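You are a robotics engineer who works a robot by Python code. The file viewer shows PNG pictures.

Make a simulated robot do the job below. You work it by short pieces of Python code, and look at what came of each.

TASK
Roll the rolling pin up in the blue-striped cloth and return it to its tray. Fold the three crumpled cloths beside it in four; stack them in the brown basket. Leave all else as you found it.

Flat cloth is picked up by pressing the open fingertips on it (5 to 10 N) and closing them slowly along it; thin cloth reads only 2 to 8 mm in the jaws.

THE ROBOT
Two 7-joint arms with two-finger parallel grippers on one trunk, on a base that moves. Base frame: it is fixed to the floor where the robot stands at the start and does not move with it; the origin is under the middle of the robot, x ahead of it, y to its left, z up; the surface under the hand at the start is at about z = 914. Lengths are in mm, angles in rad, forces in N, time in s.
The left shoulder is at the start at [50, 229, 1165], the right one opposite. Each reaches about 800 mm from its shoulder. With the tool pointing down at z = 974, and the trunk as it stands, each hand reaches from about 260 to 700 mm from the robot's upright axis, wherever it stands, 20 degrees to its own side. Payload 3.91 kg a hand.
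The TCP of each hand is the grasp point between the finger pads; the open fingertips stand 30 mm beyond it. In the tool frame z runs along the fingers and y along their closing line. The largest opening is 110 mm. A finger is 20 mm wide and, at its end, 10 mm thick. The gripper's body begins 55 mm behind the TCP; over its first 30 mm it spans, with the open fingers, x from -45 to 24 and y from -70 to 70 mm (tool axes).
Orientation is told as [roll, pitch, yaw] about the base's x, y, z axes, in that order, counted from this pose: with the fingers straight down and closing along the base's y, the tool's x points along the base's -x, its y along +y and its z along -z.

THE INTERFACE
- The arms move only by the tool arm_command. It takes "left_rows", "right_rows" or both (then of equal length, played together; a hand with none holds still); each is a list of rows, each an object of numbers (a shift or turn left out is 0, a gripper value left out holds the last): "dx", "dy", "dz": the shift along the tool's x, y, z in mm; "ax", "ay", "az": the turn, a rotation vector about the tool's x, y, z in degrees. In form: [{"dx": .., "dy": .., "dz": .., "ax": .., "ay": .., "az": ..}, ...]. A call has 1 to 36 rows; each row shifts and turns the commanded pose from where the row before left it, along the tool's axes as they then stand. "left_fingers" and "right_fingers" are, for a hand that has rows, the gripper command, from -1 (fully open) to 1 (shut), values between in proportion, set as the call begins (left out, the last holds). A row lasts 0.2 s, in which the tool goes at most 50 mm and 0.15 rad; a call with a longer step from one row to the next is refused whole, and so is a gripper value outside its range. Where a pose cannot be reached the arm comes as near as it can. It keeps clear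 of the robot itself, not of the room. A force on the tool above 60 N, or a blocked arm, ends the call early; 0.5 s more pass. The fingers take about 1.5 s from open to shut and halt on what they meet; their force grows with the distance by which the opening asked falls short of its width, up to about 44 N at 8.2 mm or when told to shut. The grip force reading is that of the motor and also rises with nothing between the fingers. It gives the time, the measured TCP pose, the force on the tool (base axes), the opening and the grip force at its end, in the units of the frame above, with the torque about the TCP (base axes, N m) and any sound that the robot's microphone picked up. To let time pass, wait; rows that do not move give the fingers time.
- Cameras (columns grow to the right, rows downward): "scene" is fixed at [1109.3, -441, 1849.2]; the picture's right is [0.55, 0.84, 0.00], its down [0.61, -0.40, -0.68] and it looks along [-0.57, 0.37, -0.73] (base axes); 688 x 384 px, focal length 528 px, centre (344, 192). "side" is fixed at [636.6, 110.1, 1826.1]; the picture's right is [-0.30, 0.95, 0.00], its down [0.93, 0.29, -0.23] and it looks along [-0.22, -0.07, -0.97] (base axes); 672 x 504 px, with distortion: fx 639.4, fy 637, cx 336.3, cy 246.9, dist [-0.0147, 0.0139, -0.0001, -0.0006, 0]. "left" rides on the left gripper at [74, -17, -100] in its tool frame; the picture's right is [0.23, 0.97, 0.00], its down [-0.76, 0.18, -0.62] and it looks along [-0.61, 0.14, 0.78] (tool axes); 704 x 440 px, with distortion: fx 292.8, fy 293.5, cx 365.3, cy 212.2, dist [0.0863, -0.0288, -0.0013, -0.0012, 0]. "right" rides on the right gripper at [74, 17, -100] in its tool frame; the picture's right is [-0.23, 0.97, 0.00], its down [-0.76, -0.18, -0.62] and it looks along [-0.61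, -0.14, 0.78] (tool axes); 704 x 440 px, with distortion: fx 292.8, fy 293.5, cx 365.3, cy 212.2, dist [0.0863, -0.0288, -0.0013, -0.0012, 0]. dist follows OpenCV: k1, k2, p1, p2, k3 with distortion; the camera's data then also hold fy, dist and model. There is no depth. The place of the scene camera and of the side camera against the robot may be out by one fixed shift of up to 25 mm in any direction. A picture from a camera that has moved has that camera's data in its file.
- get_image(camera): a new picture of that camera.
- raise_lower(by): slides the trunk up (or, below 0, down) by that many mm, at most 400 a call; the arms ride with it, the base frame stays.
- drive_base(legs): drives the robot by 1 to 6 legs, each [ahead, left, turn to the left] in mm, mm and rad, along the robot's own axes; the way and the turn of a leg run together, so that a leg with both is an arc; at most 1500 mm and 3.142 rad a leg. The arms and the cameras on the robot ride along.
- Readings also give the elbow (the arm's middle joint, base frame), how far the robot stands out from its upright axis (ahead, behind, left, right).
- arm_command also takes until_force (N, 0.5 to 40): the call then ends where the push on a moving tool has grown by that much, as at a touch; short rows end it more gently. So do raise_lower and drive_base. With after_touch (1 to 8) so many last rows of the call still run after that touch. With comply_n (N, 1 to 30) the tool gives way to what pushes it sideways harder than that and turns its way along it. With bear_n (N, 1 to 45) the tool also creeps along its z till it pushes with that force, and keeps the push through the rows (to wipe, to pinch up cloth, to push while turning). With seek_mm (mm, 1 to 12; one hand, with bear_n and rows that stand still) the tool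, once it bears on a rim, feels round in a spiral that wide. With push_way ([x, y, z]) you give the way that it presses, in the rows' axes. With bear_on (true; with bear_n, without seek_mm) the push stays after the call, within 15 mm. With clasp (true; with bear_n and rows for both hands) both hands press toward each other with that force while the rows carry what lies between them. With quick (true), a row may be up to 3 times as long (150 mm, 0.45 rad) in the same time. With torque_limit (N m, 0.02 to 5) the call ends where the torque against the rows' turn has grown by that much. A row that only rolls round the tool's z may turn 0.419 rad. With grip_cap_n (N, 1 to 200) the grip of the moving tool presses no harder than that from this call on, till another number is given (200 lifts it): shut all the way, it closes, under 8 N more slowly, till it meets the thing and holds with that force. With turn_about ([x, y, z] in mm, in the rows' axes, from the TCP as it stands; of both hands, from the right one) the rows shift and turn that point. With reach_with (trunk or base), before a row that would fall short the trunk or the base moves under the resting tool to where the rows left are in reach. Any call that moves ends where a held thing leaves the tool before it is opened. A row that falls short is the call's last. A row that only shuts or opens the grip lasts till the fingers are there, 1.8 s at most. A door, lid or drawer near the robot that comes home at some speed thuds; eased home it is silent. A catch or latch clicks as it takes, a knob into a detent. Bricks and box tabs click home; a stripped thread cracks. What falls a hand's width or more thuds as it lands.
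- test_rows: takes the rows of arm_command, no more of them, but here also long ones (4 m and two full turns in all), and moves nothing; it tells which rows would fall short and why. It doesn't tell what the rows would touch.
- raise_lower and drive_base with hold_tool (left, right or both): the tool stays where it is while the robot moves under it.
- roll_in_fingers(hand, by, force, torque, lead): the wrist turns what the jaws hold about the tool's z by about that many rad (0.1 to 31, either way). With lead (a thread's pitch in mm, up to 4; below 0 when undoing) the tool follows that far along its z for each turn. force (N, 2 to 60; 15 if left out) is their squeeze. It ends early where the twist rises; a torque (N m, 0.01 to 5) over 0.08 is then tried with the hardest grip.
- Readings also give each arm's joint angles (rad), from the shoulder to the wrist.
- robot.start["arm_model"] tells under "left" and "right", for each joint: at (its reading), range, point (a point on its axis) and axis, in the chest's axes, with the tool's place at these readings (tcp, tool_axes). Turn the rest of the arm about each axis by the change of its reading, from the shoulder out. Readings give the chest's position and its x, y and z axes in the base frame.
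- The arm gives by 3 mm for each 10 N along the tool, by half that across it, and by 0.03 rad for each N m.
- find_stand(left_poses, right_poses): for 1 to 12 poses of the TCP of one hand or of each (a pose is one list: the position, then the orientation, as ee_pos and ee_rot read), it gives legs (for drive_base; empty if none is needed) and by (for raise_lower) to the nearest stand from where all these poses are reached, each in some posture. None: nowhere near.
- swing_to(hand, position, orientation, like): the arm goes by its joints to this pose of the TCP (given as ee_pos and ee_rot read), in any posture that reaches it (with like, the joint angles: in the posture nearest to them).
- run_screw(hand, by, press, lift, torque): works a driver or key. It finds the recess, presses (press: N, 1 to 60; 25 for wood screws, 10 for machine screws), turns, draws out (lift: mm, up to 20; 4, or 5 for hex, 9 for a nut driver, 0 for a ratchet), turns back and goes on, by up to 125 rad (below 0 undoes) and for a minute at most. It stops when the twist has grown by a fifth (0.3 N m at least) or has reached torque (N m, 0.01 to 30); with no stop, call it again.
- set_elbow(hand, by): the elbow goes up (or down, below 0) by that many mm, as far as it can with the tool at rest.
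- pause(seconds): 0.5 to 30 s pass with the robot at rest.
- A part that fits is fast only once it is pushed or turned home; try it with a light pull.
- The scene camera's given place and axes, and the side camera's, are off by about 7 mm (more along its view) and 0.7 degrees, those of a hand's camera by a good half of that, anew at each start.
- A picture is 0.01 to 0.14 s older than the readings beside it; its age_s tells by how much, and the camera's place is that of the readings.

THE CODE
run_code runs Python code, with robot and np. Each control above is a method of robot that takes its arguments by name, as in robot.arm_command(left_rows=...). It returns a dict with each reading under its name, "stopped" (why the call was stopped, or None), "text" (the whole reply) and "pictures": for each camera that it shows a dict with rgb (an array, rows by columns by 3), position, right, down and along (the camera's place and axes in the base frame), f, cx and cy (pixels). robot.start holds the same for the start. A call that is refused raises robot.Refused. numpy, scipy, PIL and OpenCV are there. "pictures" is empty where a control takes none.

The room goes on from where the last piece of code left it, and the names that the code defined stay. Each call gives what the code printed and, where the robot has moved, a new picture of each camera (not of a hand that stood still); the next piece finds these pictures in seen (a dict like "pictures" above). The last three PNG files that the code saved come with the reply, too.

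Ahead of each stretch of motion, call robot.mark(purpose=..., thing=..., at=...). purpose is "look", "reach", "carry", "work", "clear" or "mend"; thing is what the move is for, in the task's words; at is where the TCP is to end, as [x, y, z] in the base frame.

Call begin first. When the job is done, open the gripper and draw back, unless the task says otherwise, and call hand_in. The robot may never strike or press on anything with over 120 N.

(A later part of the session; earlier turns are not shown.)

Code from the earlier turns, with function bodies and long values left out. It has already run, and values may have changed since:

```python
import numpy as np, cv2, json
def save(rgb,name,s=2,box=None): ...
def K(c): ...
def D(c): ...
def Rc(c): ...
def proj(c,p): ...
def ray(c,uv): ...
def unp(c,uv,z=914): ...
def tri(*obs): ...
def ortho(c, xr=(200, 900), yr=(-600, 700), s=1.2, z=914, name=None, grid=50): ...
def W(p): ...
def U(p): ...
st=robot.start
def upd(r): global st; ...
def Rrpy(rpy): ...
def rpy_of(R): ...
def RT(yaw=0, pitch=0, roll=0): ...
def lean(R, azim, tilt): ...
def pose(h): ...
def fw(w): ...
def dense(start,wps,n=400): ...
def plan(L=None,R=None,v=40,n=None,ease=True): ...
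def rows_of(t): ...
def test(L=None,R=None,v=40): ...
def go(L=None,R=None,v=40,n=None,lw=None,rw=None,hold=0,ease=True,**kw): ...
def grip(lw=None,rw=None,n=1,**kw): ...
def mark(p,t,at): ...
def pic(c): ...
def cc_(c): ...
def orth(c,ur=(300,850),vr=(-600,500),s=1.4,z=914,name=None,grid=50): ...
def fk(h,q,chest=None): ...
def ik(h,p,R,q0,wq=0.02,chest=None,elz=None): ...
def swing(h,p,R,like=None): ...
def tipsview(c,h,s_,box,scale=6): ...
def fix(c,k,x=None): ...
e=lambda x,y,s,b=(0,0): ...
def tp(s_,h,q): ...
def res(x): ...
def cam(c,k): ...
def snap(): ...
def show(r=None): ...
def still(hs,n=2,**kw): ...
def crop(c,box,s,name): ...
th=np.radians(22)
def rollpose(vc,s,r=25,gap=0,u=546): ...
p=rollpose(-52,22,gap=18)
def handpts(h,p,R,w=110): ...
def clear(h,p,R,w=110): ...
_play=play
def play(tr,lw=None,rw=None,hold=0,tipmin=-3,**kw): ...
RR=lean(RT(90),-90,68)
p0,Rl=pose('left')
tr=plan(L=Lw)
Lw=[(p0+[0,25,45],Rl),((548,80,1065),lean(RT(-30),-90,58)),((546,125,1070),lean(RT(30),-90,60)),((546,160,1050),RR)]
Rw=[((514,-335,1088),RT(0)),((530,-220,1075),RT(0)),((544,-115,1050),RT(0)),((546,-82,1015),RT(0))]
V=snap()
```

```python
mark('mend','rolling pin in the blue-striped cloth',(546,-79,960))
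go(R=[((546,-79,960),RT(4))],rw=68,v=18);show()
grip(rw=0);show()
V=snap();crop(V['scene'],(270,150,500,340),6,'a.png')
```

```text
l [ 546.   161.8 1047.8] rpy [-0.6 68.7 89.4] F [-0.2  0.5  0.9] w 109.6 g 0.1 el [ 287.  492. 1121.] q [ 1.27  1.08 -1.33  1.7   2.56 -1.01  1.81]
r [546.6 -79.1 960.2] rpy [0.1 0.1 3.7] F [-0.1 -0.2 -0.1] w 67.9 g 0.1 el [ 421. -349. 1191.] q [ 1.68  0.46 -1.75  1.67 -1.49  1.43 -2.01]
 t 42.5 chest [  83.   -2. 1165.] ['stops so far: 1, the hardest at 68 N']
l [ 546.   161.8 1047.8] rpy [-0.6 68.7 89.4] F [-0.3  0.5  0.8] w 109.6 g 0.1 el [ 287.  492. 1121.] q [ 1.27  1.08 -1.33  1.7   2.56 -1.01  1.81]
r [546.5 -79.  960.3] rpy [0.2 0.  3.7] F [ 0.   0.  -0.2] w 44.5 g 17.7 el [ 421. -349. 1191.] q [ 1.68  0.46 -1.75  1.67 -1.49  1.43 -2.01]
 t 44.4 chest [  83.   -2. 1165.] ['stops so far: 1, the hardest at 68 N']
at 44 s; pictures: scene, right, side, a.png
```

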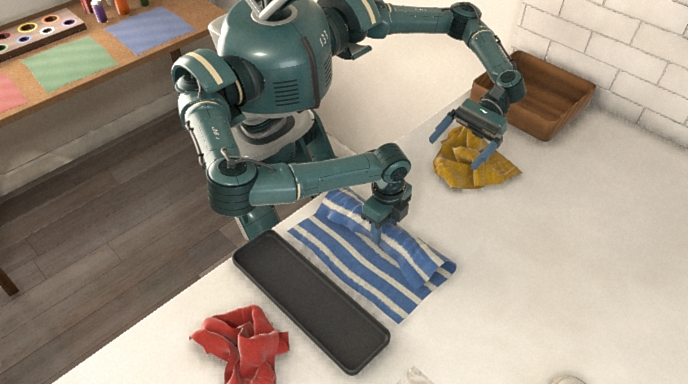

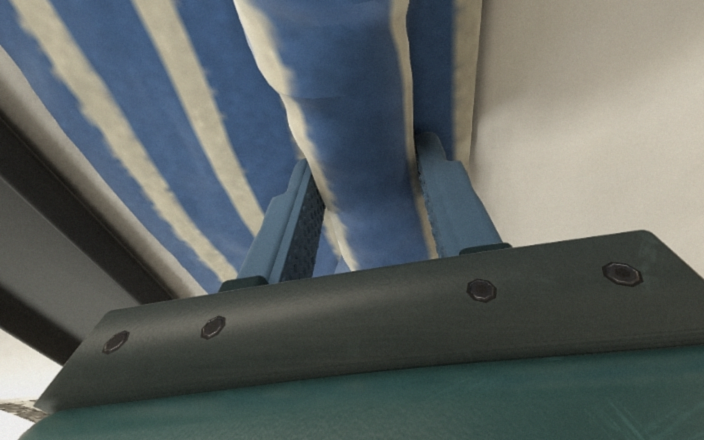

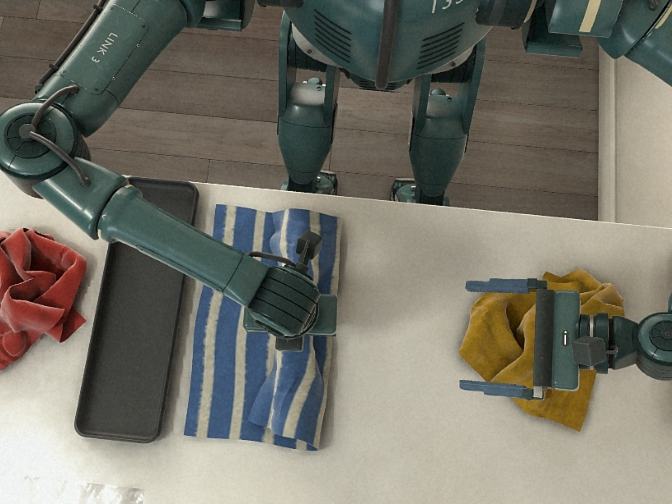

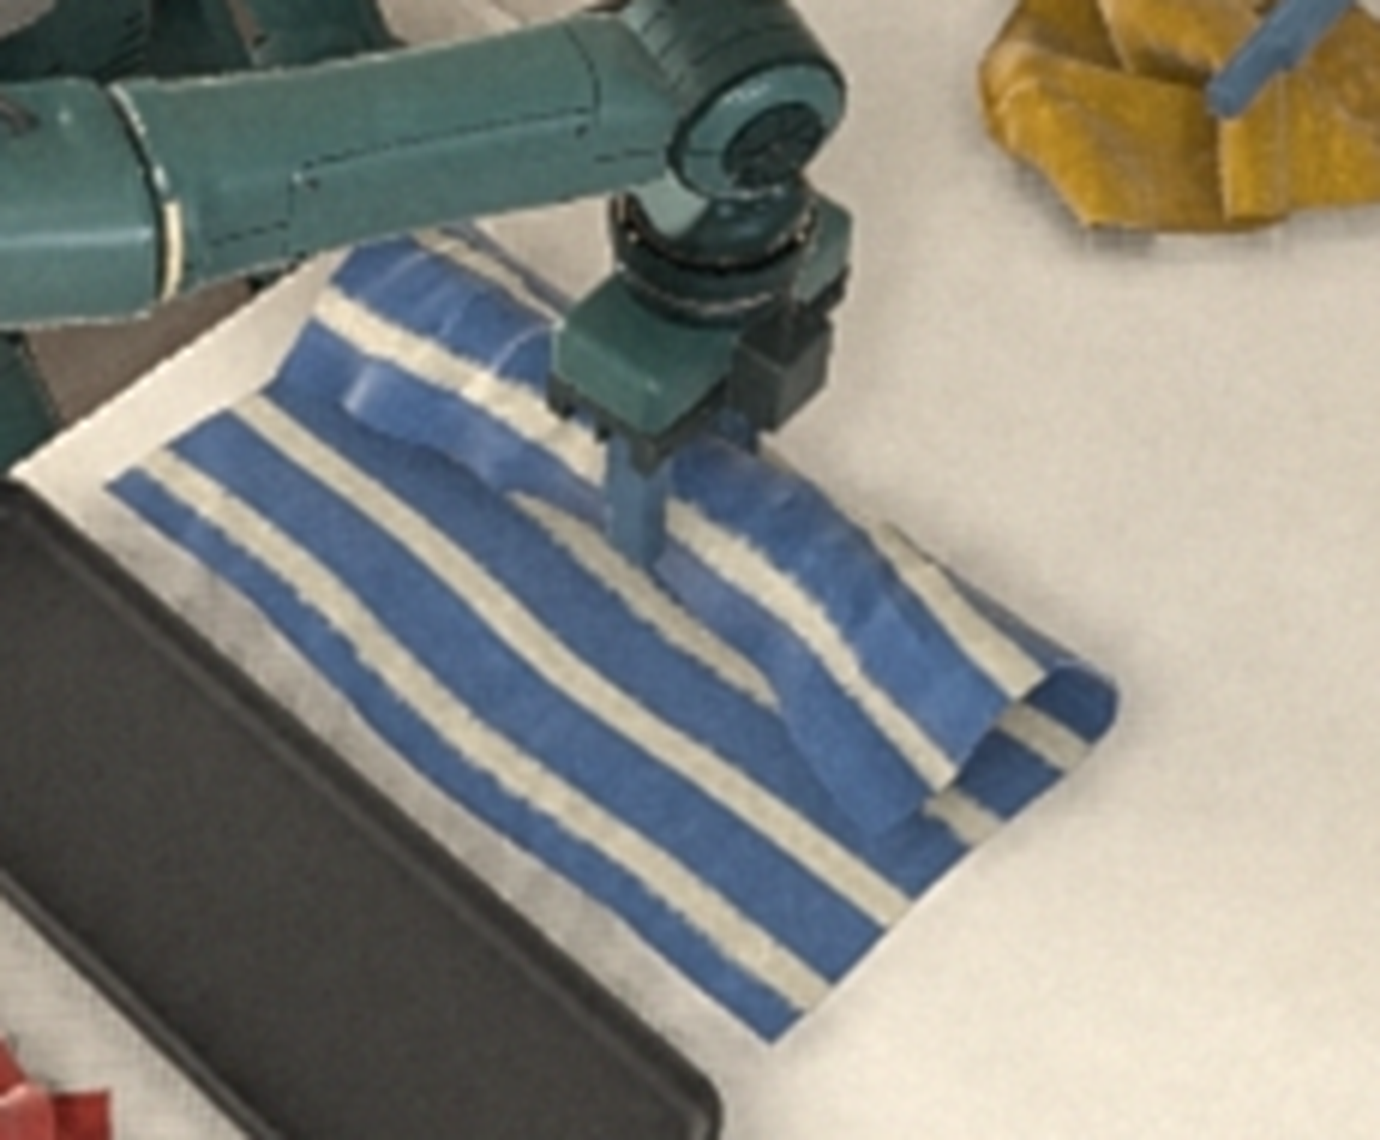

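```python
def tcp_for(pc,R,d=22.5): return np.array(pc,float)-R[:,2]*d
mark('mend','rolling pin in the blue-striped cloth',tcp_for((546,2,939),RT(0,0,16)))
Rw=[(tcp_for((546,-70,947),RT(3)),RT(3)),(tcp_for((546,-20,949),RT(0)),RT(0)),(tcp_for((546,12,948),RT(0,0,4)),RT(0,0,4)),(tcp_for((546,2,939),RT(0,0,16)),RT(0,0,16))]
go(R=Rw,v=16,grip_cap_n=200,rw=0);show()
V=snap();crop(V['scene'],(270,150,500,340),6,'a.png');ortho(V['side'],(340,760),(-280,100),2.5,939,'b.png');
```

```text
l [ 546.1  161.6 1047.8] rpy [-0.6 68.7 89.5] F [-0.2  0.5  1. ] w 109.6 g 0.0 el [ 287.  492. 1122.] q [ 1.27  1.08 -1.33  1.7   2.56 -1.01  1.8 ]
r [545.5  -4.9 960.9] rpy [15.8 -0.1  0.2] F [ 0.1 -0.  -2.7] w 44.3 g 43.3 el [ 428. -332. 1167.] q [ 1.58  0.41 -1.65  1.63 -1.48  1.23 -1.93]
 t 47.4 chest [  83.   -2. 1167.] ['stops so far: 1, the hardest at 68 N']
at 47 s; pictures: scene, right, side, a.png, b.png
```

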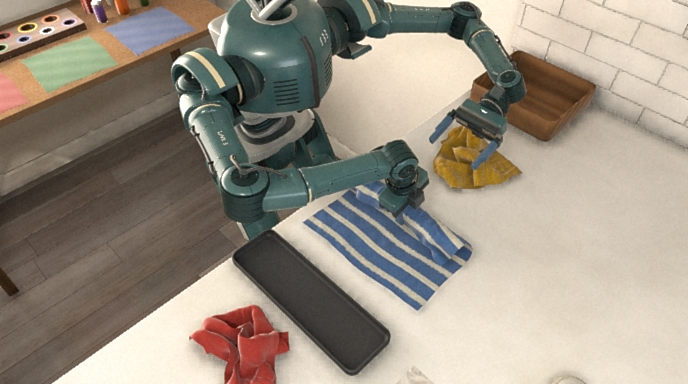

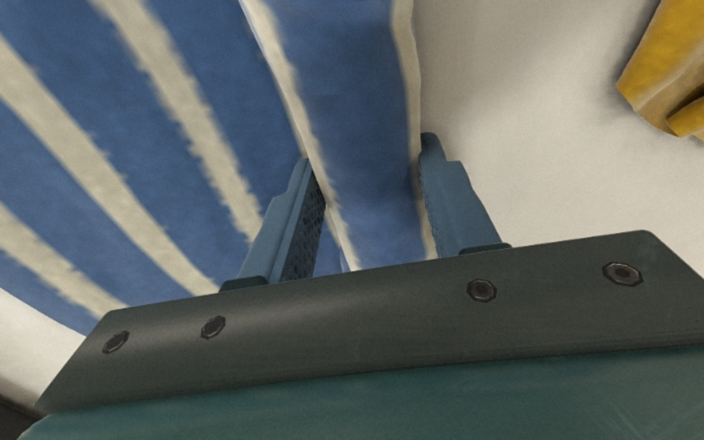

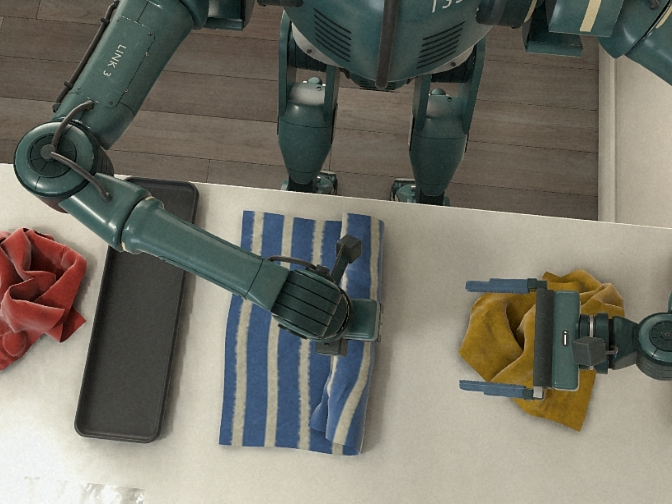

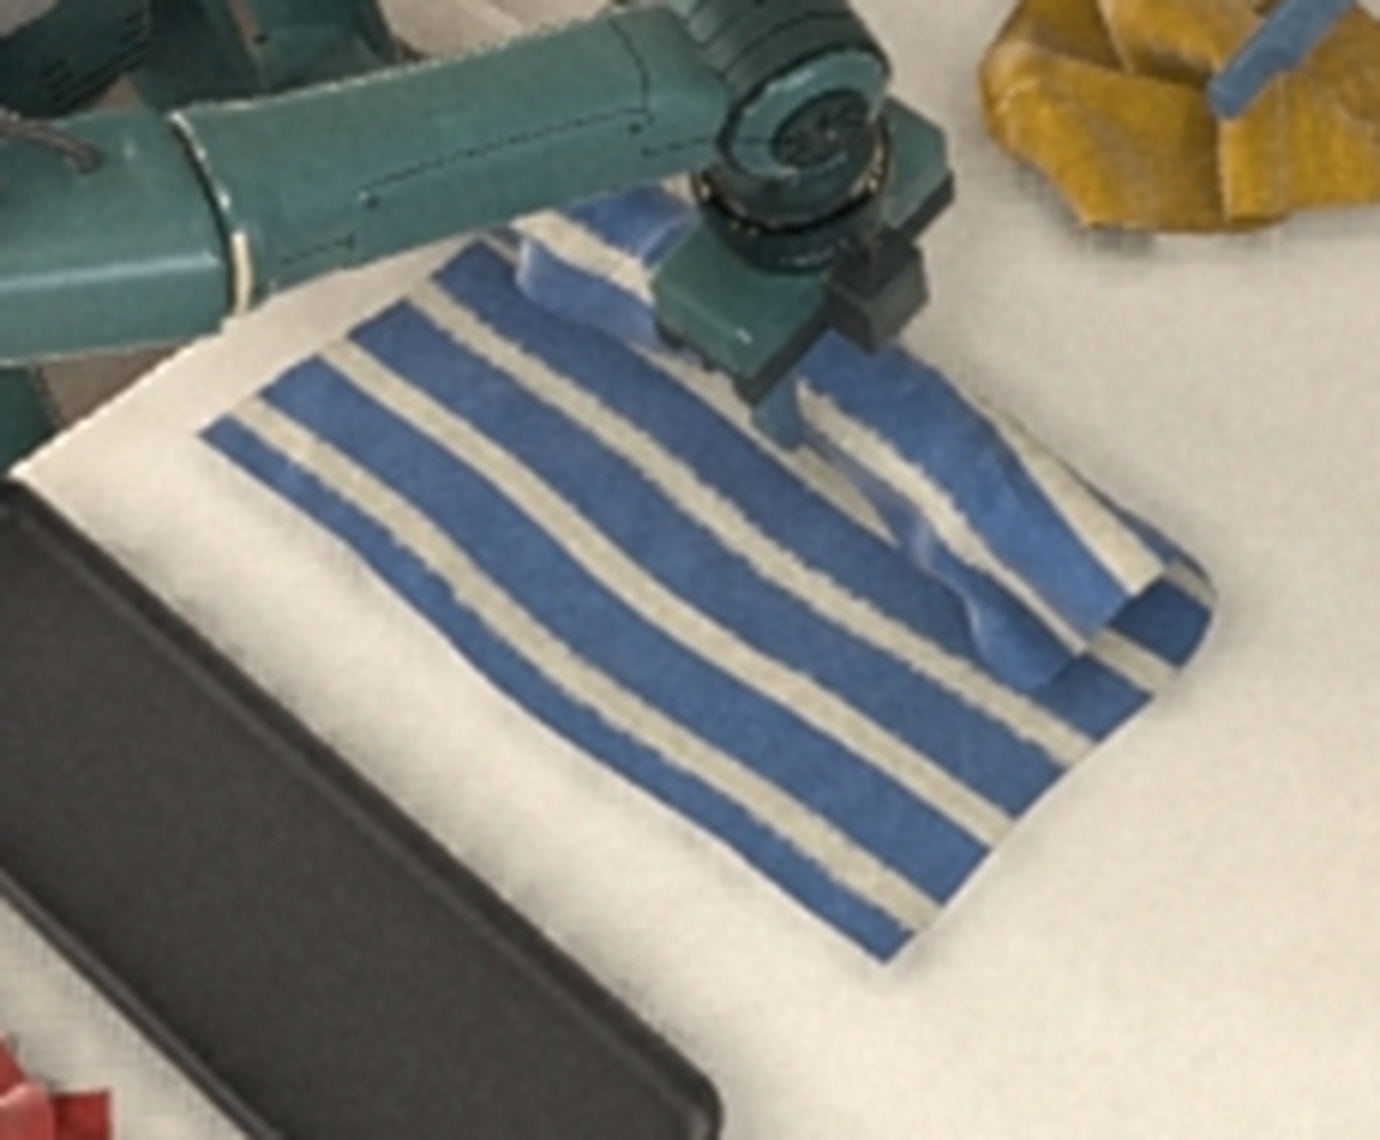

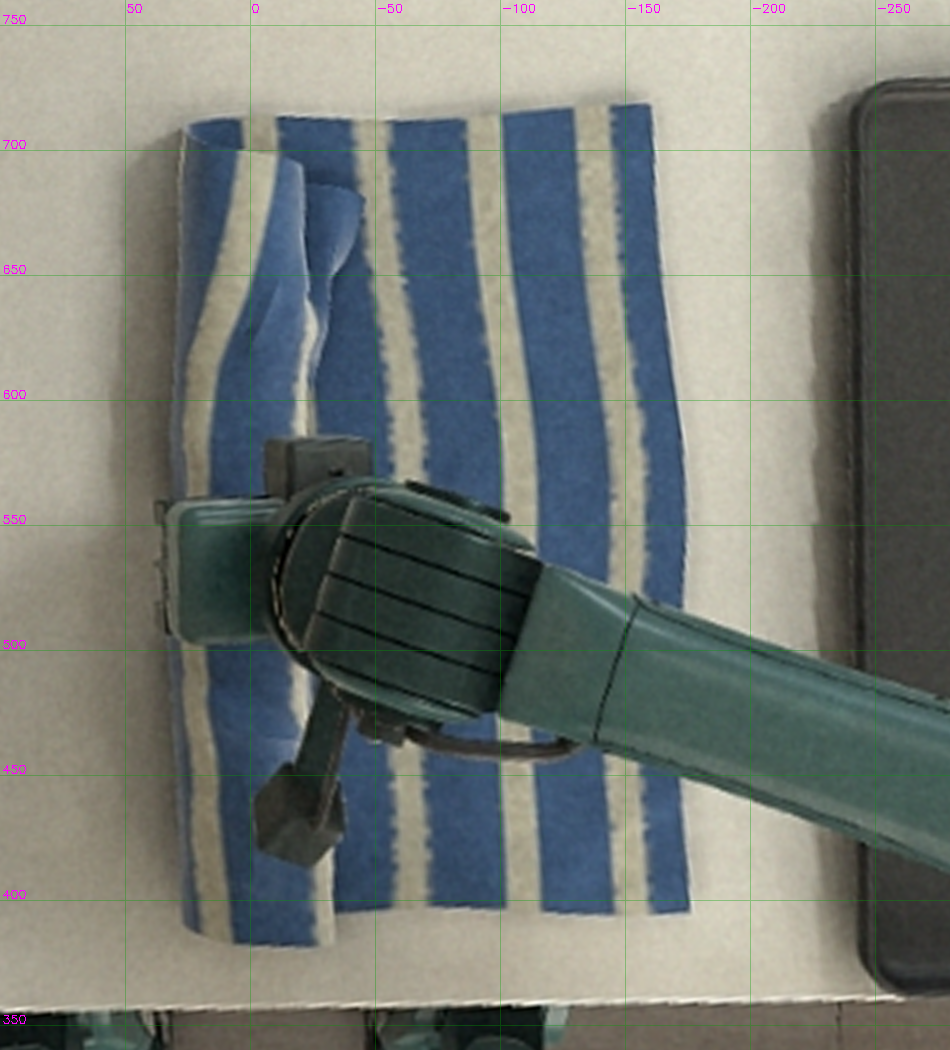

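```python
Rg=RT(0,0,18)
mark('clear','rolling pin in the blue-striped cloth',(546,-330,1070))
go(R=[(tcp_for((546,1,937.3),Rg),Rg)],n=2)
grip(rw=55);show()
p,_=pose('right')
mark('reach','rolling pin in the blue-striped cloth',rollpose(1,21,r=24,gap=6))
Rw=[(p-Rg[:,2]*45,Rg),((546,-110,1050),RT(0,0,8)),((546,-330,1070),RT(0))]
Lw=[((546,150,1043),RR),((546,110,1025),RR),(rollpose(1,21,r=24,gap=6),RR)]
go(L=Lw,R=Rw,v=38);show()
V=snap();crop(V['scene'],(270,150,500,340),6,'a.png');ortho(V['side'],(340,760),(-280,100),2.5,939,'b.png');
```

```text
l [ 546.   161.8 1047.8] rpy [-0.7 68.7 89.4] F [-0.4  0.6  1. ] w 109.6 g 0.1 el [ 287.  492. 1122.] q [ 1.27  1.08 -1.33  1.7   2.56 -1.01  1.8 ]
r [545.7  -5.3 959.5] rpy [17.9  0.1  0. ] F [-0.1  0.   0.3] w 55.4 g 0.1 el [ 426. -339. 1162.] q [ 1.56  0.43 -1.64  1.65 -1.47  1.21 -1.94]
 t 49.0 chest [  83.   -2. 1167.] ['stops so far: 1, the hardest at 68 N']
l [545.2   5.3 983.8] rpy [ 0.3 68.  90.3] F [-0.2  0.5  0.8] w 109.6 g 0.0 el [ 363.  418. 1089.] q [ 1.24  0.72 -1.48  1.7   2.35 -0.64  1.95]
r [ 545.8 -329.8 1068.6] rpy [ 0.1  0.  -0.2] F [0.  0.1 0. ] w 55.4 g 0.1 el [ 298. -492. 1208.] q [ 1.82  1.07 -1.62  1.7  -1.43  1.73 -2.49]
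 t 51.9 chest [  83.   -2. 1167.] ['stops so far: 1, the hardest at 68 N']
at 52 s; pictures: scene, right, left, side, a.png, b.png
```

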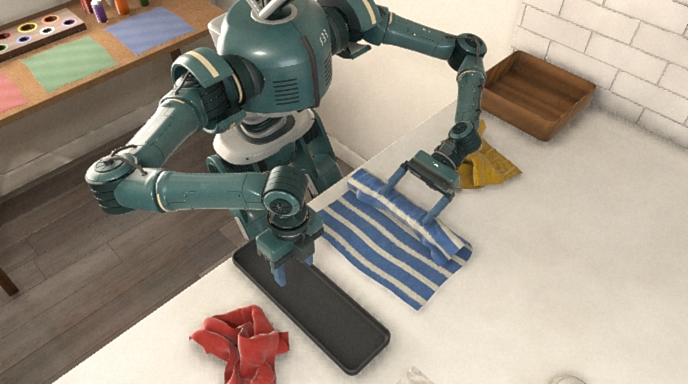

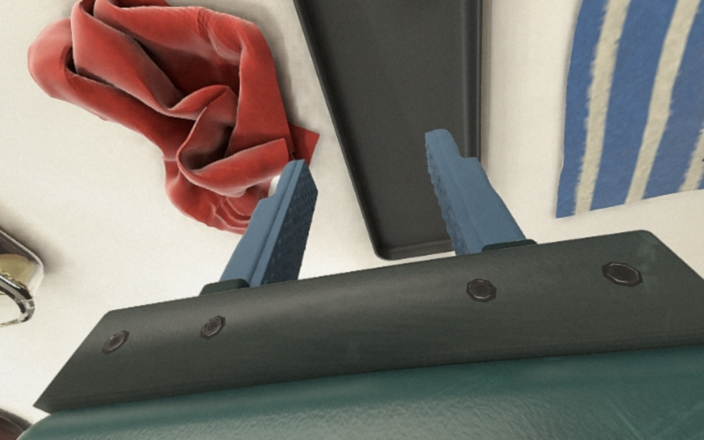

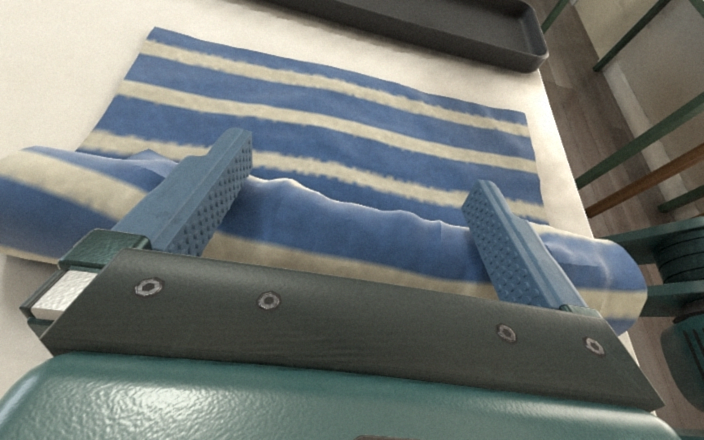

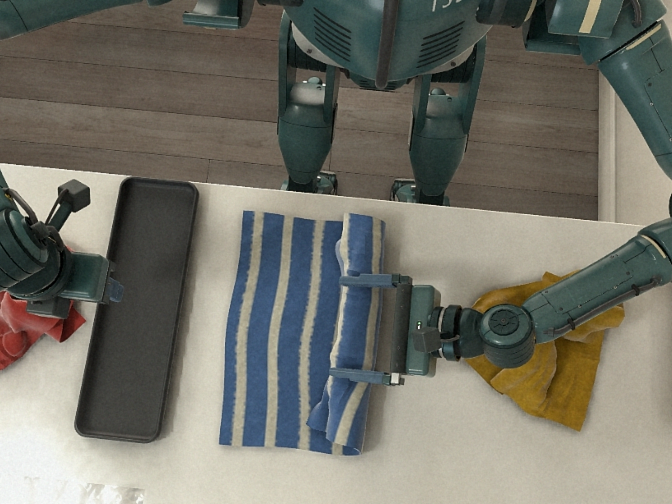

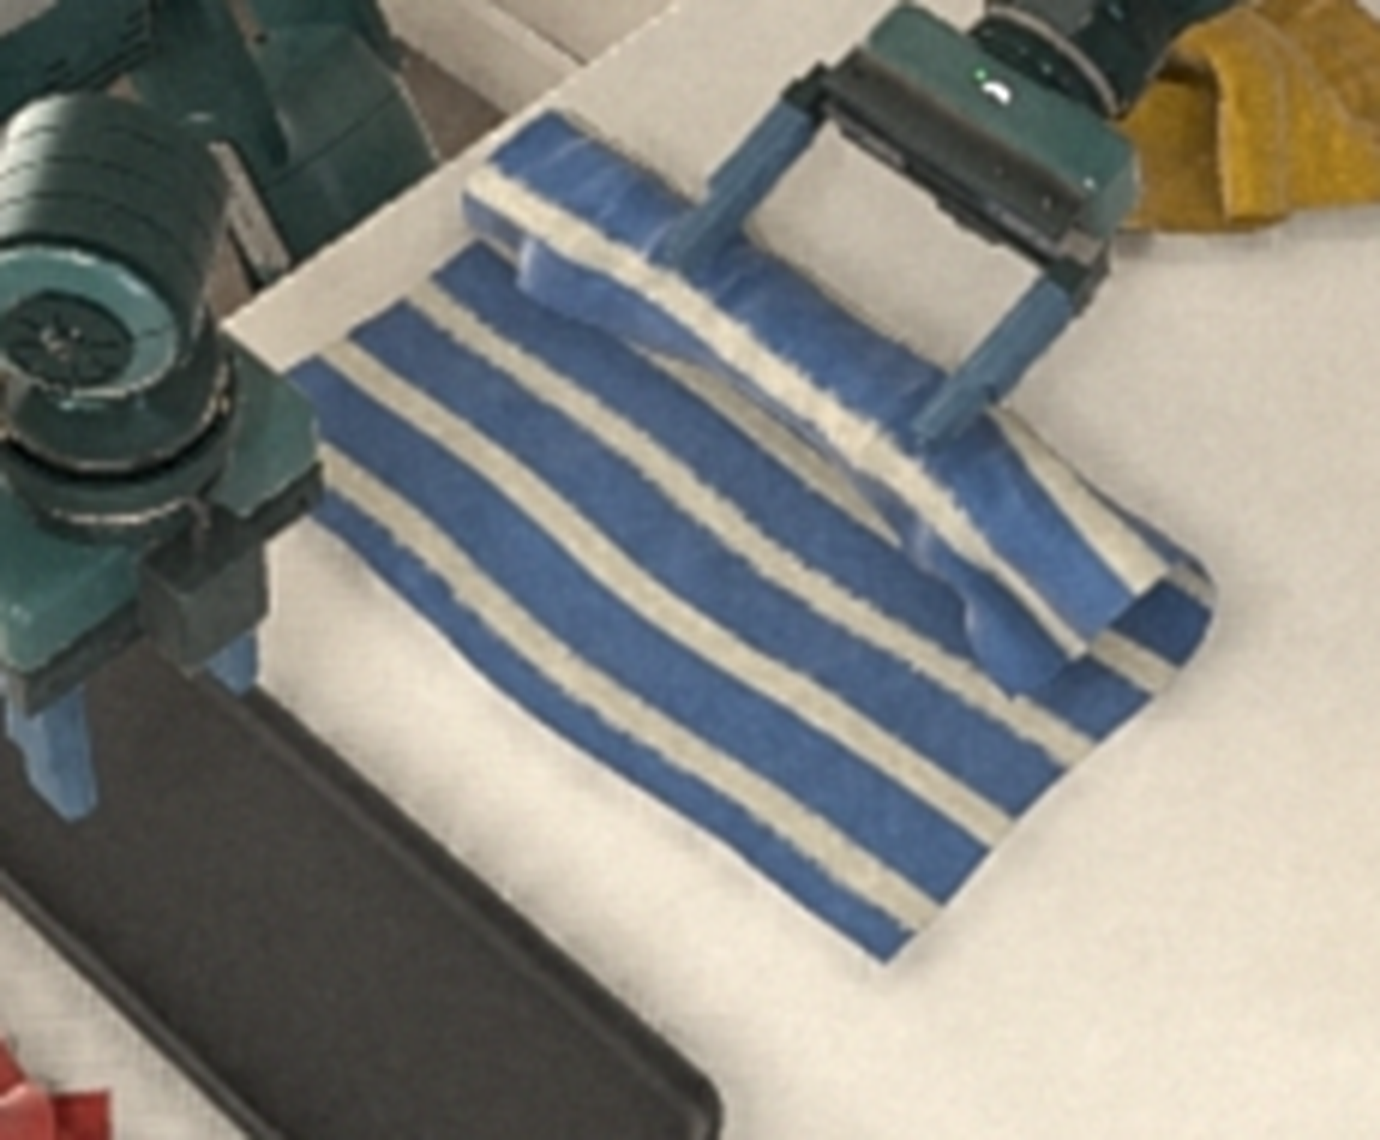

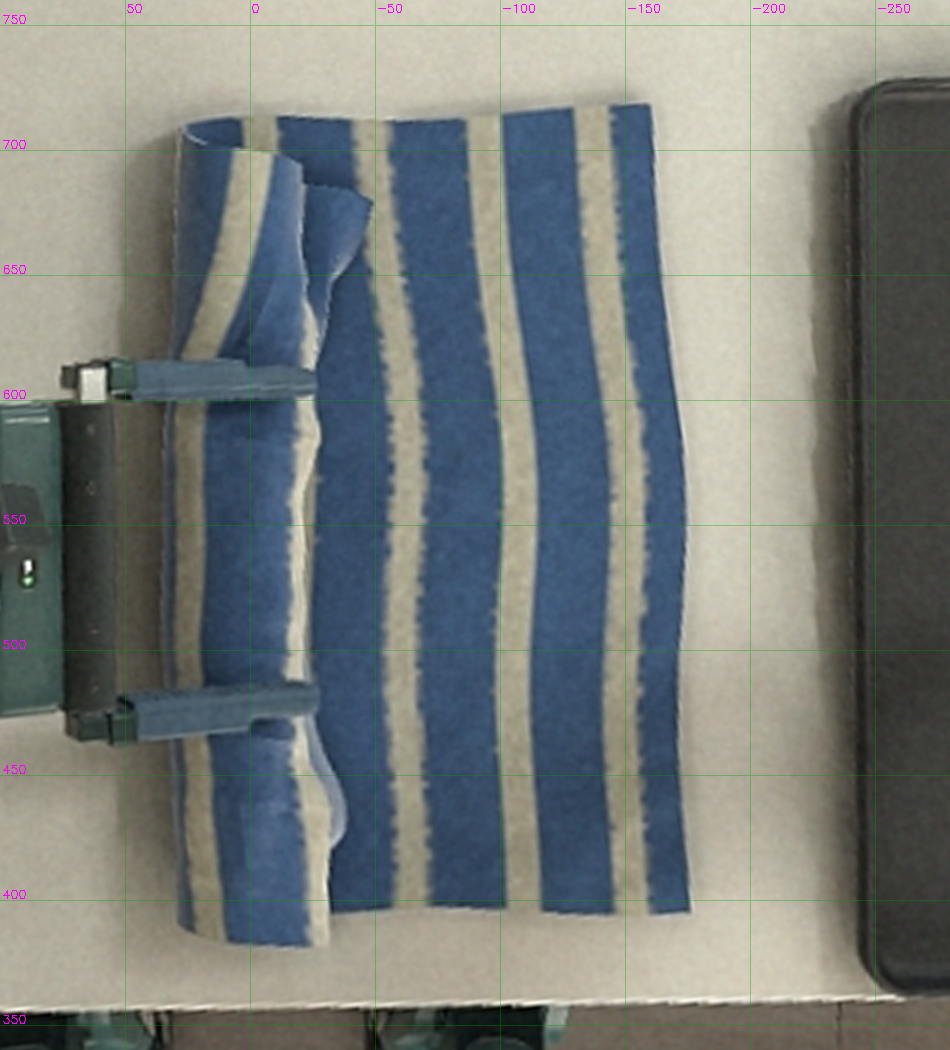

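```python
def stroke(d,F=6,n=7):
    w=np.ones(n);w[0]=w[-1]=0.5;w/=w.sum()
    rows=[{'dx':float(d*np.sin(th)*k),'dz':float(d*(1+np.cos(th))*k)} for k in w]
    return upd(robot.arm_command(left_rows=rows,bear_n=F,push_way=[-1,0,0]))
mark('work','rolling pin in the blue-striped cloth',rollpose(-45,-25,r=24))
go(L=[(rollpose(1,21,r=24,gap=-2),RR)],n=2,ease=False,until_force=4);show()
stroke(46);show()
V=snap();crop(V['scene'],(270,150,500,340),6,'a.png');ortho(V['side'],(340,760),(-280,100),2.5,939,'b.png');
```

```text
l [545.8   8.9 975.6] rpy [ 0.3 68.  90.3] F [-0.2  0.5  1.1] w 109.6 g 0.1 el [ 361.  420. 1084.] q [ 1.22  0.72 -1.48  1.7   2.35 -0.65  1.93]
r [ 545.6 -329.9 1068.6] rpy [ 0.1  0.  -0.2] F [-0.1  0.1  0. ] w 55.4 g 0.0 el [ 298. -492. 1208.] q [ 1.82  1.07 -1.62  1.7  -1.43  1.73 -2.49]
 t 52.6 chest [  83.   -2. 1167.] ['stops so far: 1, the hardest at 68 N']
l [547.1 -73.1 951.1] rpy [-0.2 67.2 89.9] F [-1.   4.4 14. ] w 109.6 g 0.0 el [ 397.  357. 1072.] q [ 1.23  0.49 -1.55  1.58  2.25 -0.52  2.02]
r [ 545.  -329.3 1069.1] rpy [-0.  -0.1 -0.2] F [ 0.1 -0.  -0.2] w 55.4 g 0.1 el [ 298. -492. 1208.] q [ 1.82  1.07 -1.62  1.7  -1.43  1.73 -2.49]
 t 54.4 chest [  82.   -2. 1167.] ['stops so far: 1, the hardest at 68 N']
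at 55 s; pictures: scene, left, side, a.png, b.png
```

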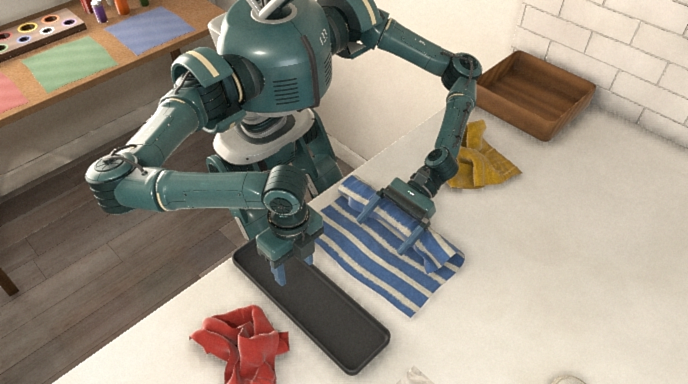

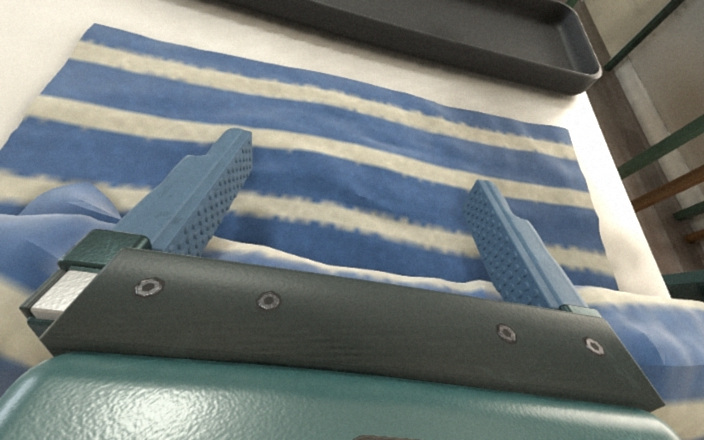

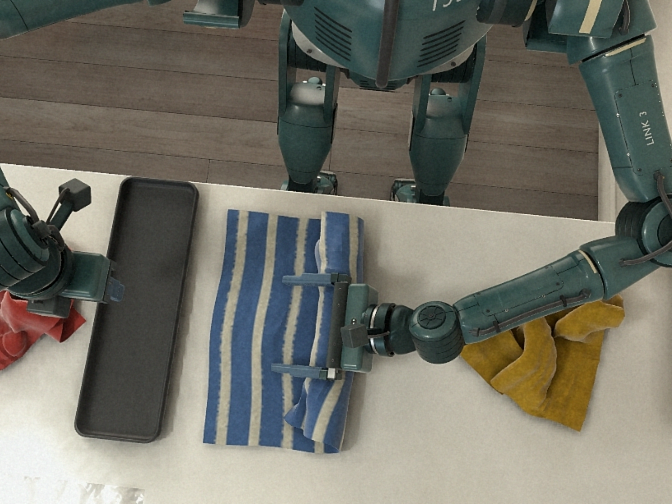

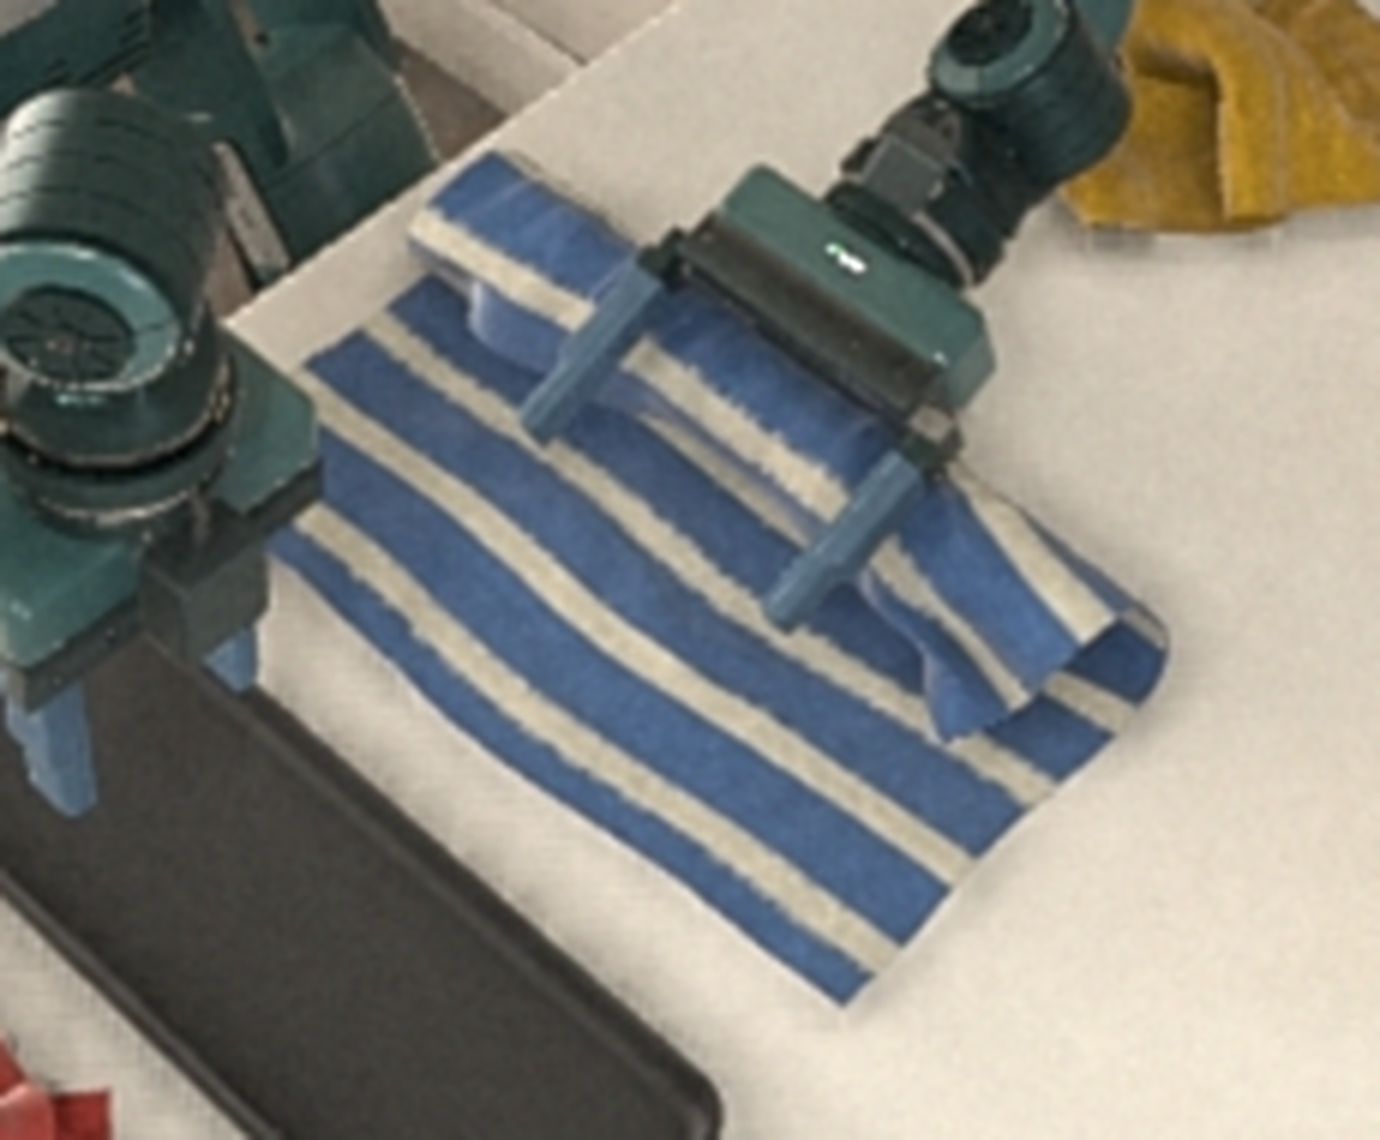

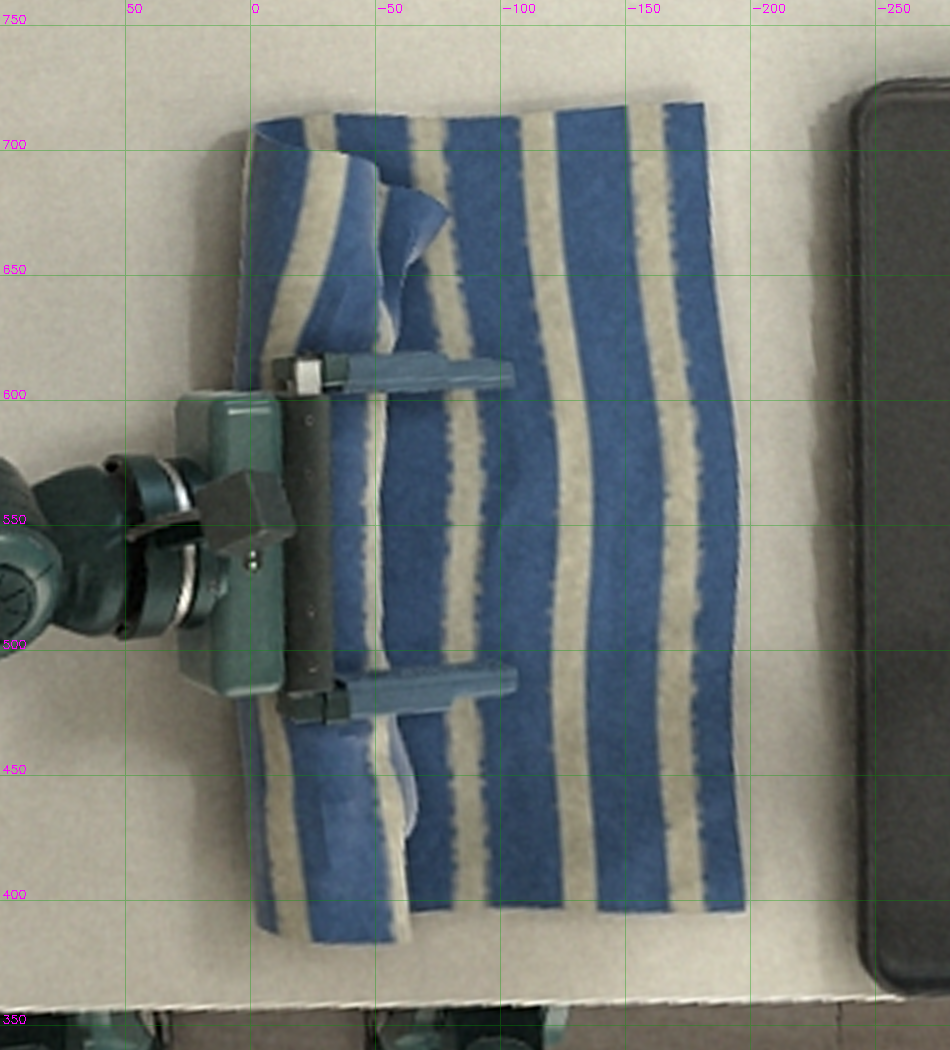

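```python
def reset(vc,r,s=21):
    p,R=pose('left')
    go(L=[(p+RR[:,0]*7-RR[:,2]*8,RR),(rollpose(vc,s-6,r=r,gap=7),RR),(rollpose(vc,s,r=r,gap=0.5),RR)],v=24)
    for i in range(3):
        still(('left',),2,bear_n=6,push_way=[-1,0,0])
        if U(st['left_force'])@RR[:,0]>3.5: break
    show()
mark('work','rolling pin in the blue-striped cloth',rollpose(-74,-25,r=22.5))
reset(-28,22.5)
if U(st['left_force'])@RR[:,0]>3.5: stroke(46);show()
V=snap();crop(V['scene'],(270,150,500,340),6,'a.png');ortho(V['side'],(340,760),(-280,100),2.5,939,'b.png');
```

```text
l [545.  -21.9 969.8] rpy [-0.4 68.9 89.5] F [-0.9 -0.2  4.4] w 109.5 g 0.0 el [ 372.  399. 1072.] q [ 1.19  0.64 -1.46  1.66  2.3  -0.6   1.96]
r [ 545.3 -329.8 1068.9] rpy [ 0.1  0.  -0.2] F [-0.   0.3 -0.1] w 55.4 g 0.1 el [ 298. -492. 1208.] q [ 1.82  1.07 -1.62  1.7  -1.43  1.73 -2.49]
 t 56.5 chest [  83.   -2. 1167.] ['stops so far: 1, the hardest at 68 N']
l [ 545.8 -107.   951.8] rpy [-0.4 68.3 89.7] F [-0.7  4.1 12.7] w 109.6 g 0.0 el [ 405.  331. 1064.] q [ 1.21  0.4  -1.54  1.53  2.21 -0.49  2.06]
r [ 545.1 -329.4 1069.2] rpy [-0.  -0.1 -0.2] F [ 0.1 -0.1 -0.1] w 55.4 g 0.1 el [ 298. -492. 1208.] q [ 1.82  1.07 -1.62  1.7  -1.43  1.73 -2.49]
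 t 58.3 chest [  82.   -1. 1168.] ['stops so far: 1, the hardest at 68 N']
at 58 s; pictures: scene, left, side, a.png, b.png
```

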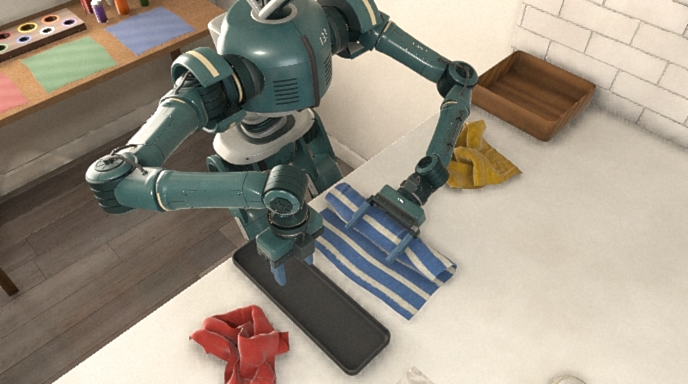

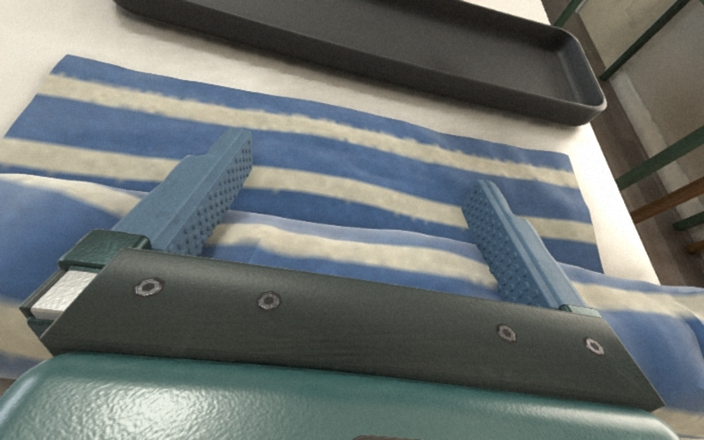

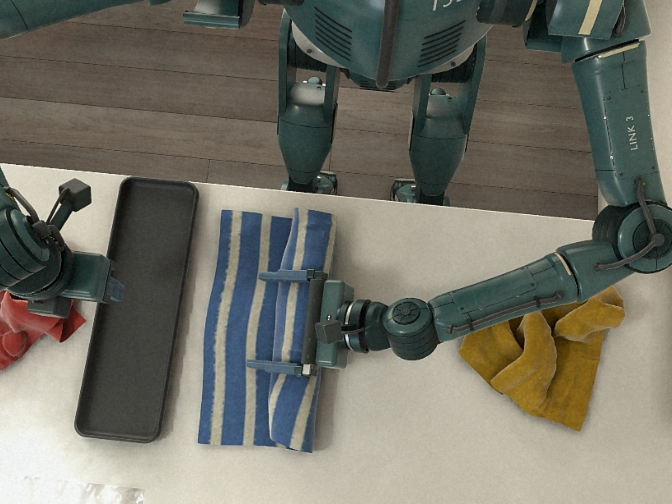

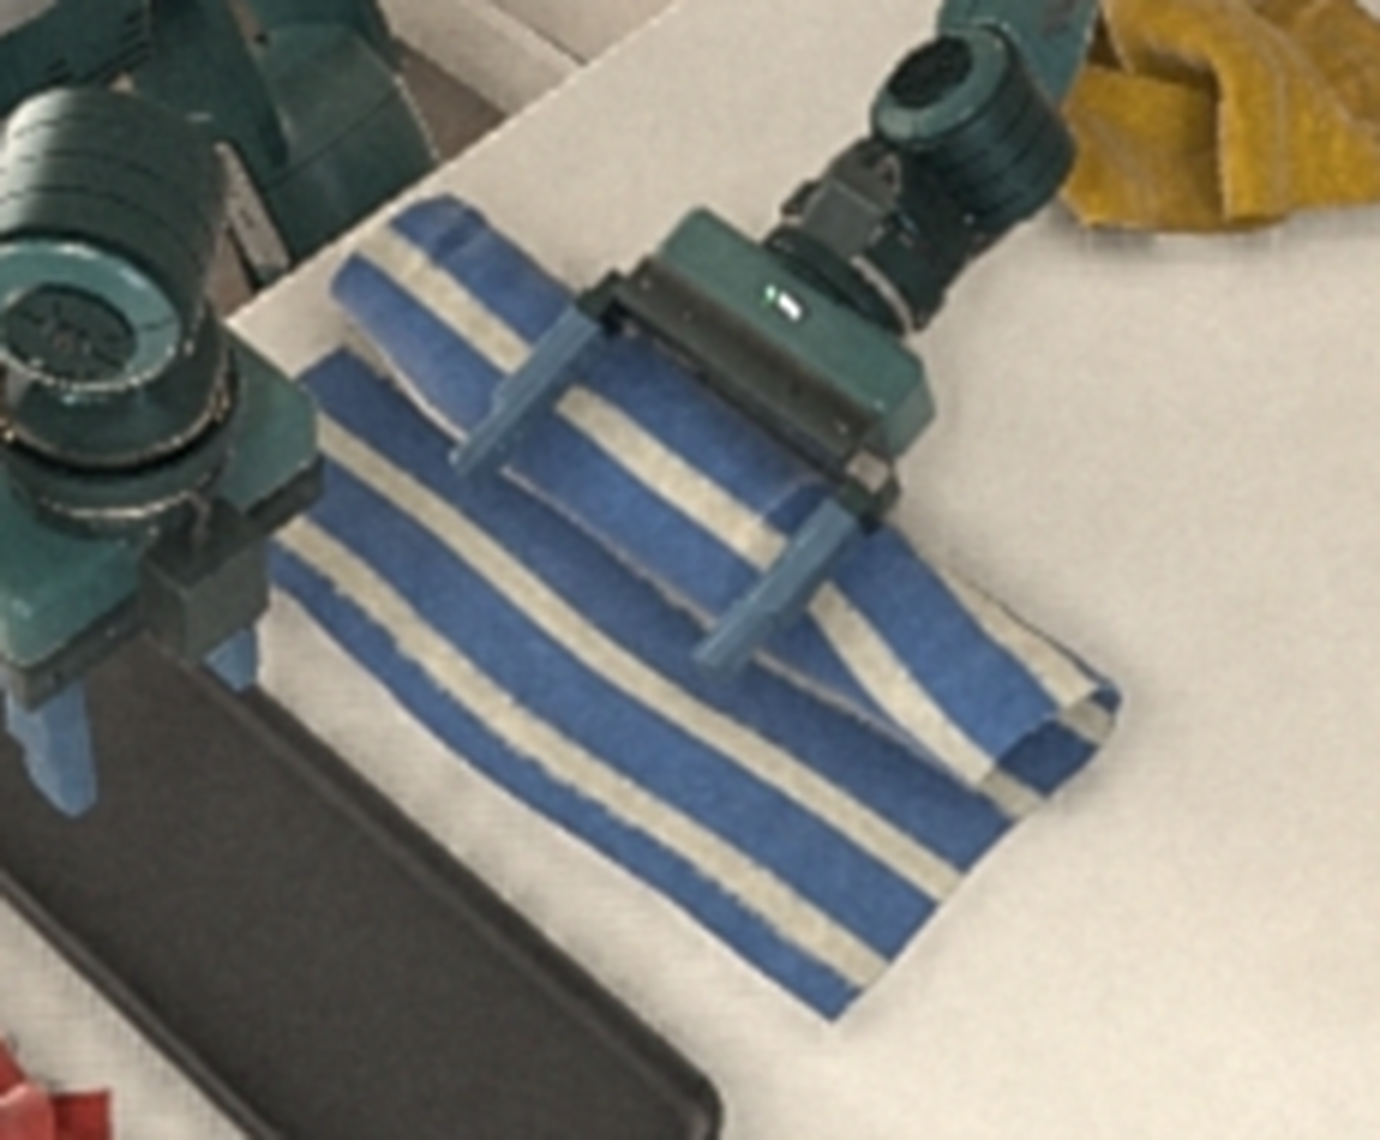

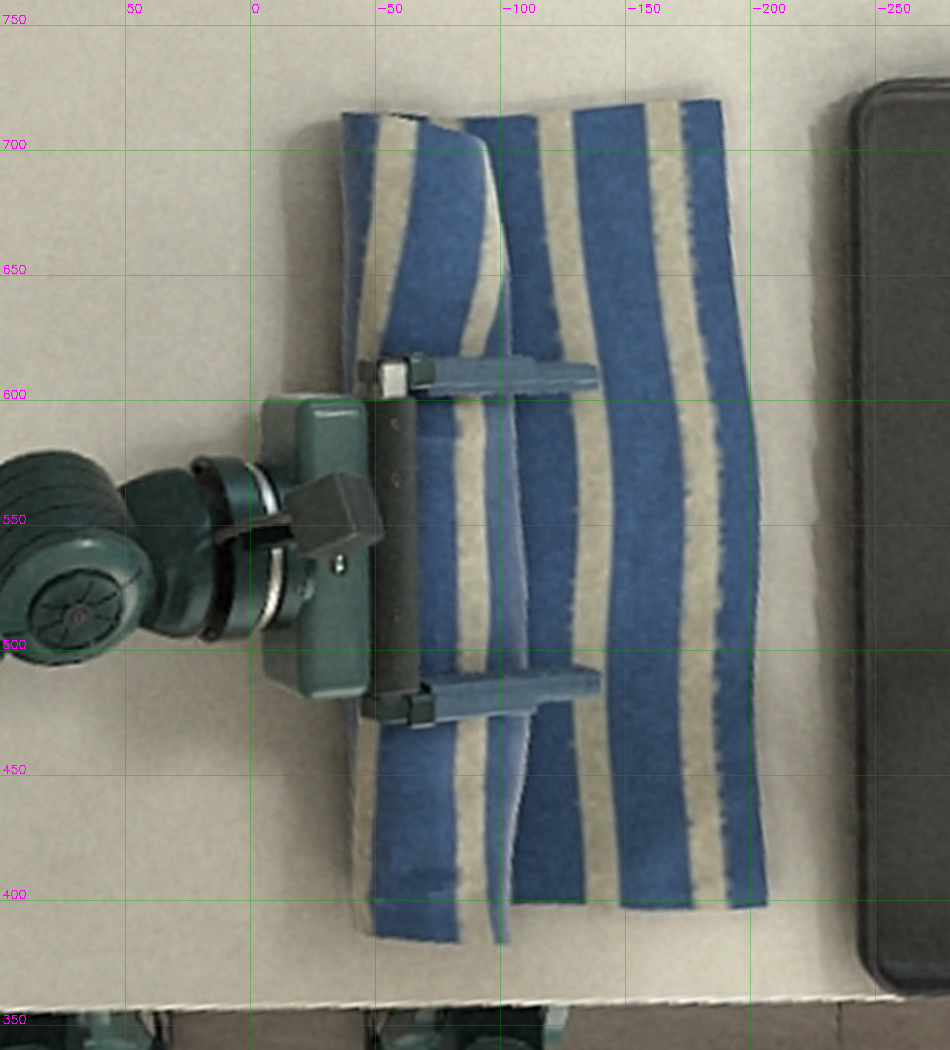

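```python
mark('work','rolling pin in the blue-striped cloth',rollpose(-111,-23,r=22.5))
reset(-65,22.5,s=23)
if U(st['left_force'])@RR[:,0]>3.5: stroke(46);show()
V=snap();crop(V['scene'],(270,150,500,340),6,'a.png');ortho(V['side'],(340,760),(-280,100),2.5,939,'b.png');
```

```text
l [544.8 -56.2 968.2] rpy [-0.1 68.6 89.4] F [ 0.2 -0.1  4.1] w 109.6 g 0.2 el [ 387.  374. 1068.] q [ 1.19  0.55 -1.47  1.62  2.24 -0.57  2.03]
r [ 545.5 -329.7 1068.8] rpy [ 0.1 -0.1 -0.2] F [-0.3 -0.1  0. ] w 55.4 g 0.0 el [ 298. -492. 1208.] q [ 1.82  1.07 -1.62  1.7  -1.43  1.73 -2.49]
 t 60.4 chest [  82.   -2. 1168.] ['stops so far: 1, the hardest at 68 N']
l [ 545.4 -142.3  952.6] rpy [-1.  68.  88.7] F [-0.1  1.7 12.4] w 109.6 g 0.3 el [ 414.  300. 1062.] q [ 1.22  0.29 -1.54  1.46  2.15 -0.48  2.12]
r [ 544.8 -329.2 1069.2] rpy [-0.  -0.1 -0.2] F [-0.2  0.2  0.2] w 55.4 g 0.0 el [ 298. -492. 1208.] q [ 1.82  1.07 -1.62  1.7  -1.43  1.73 -2.49]
 t 62.2 chest [  82.   -1. 1167.] ['stops so far: 1, the hardest at 68 N']
at 62 s; pictures: scene, left, side, a.png, b.png
```

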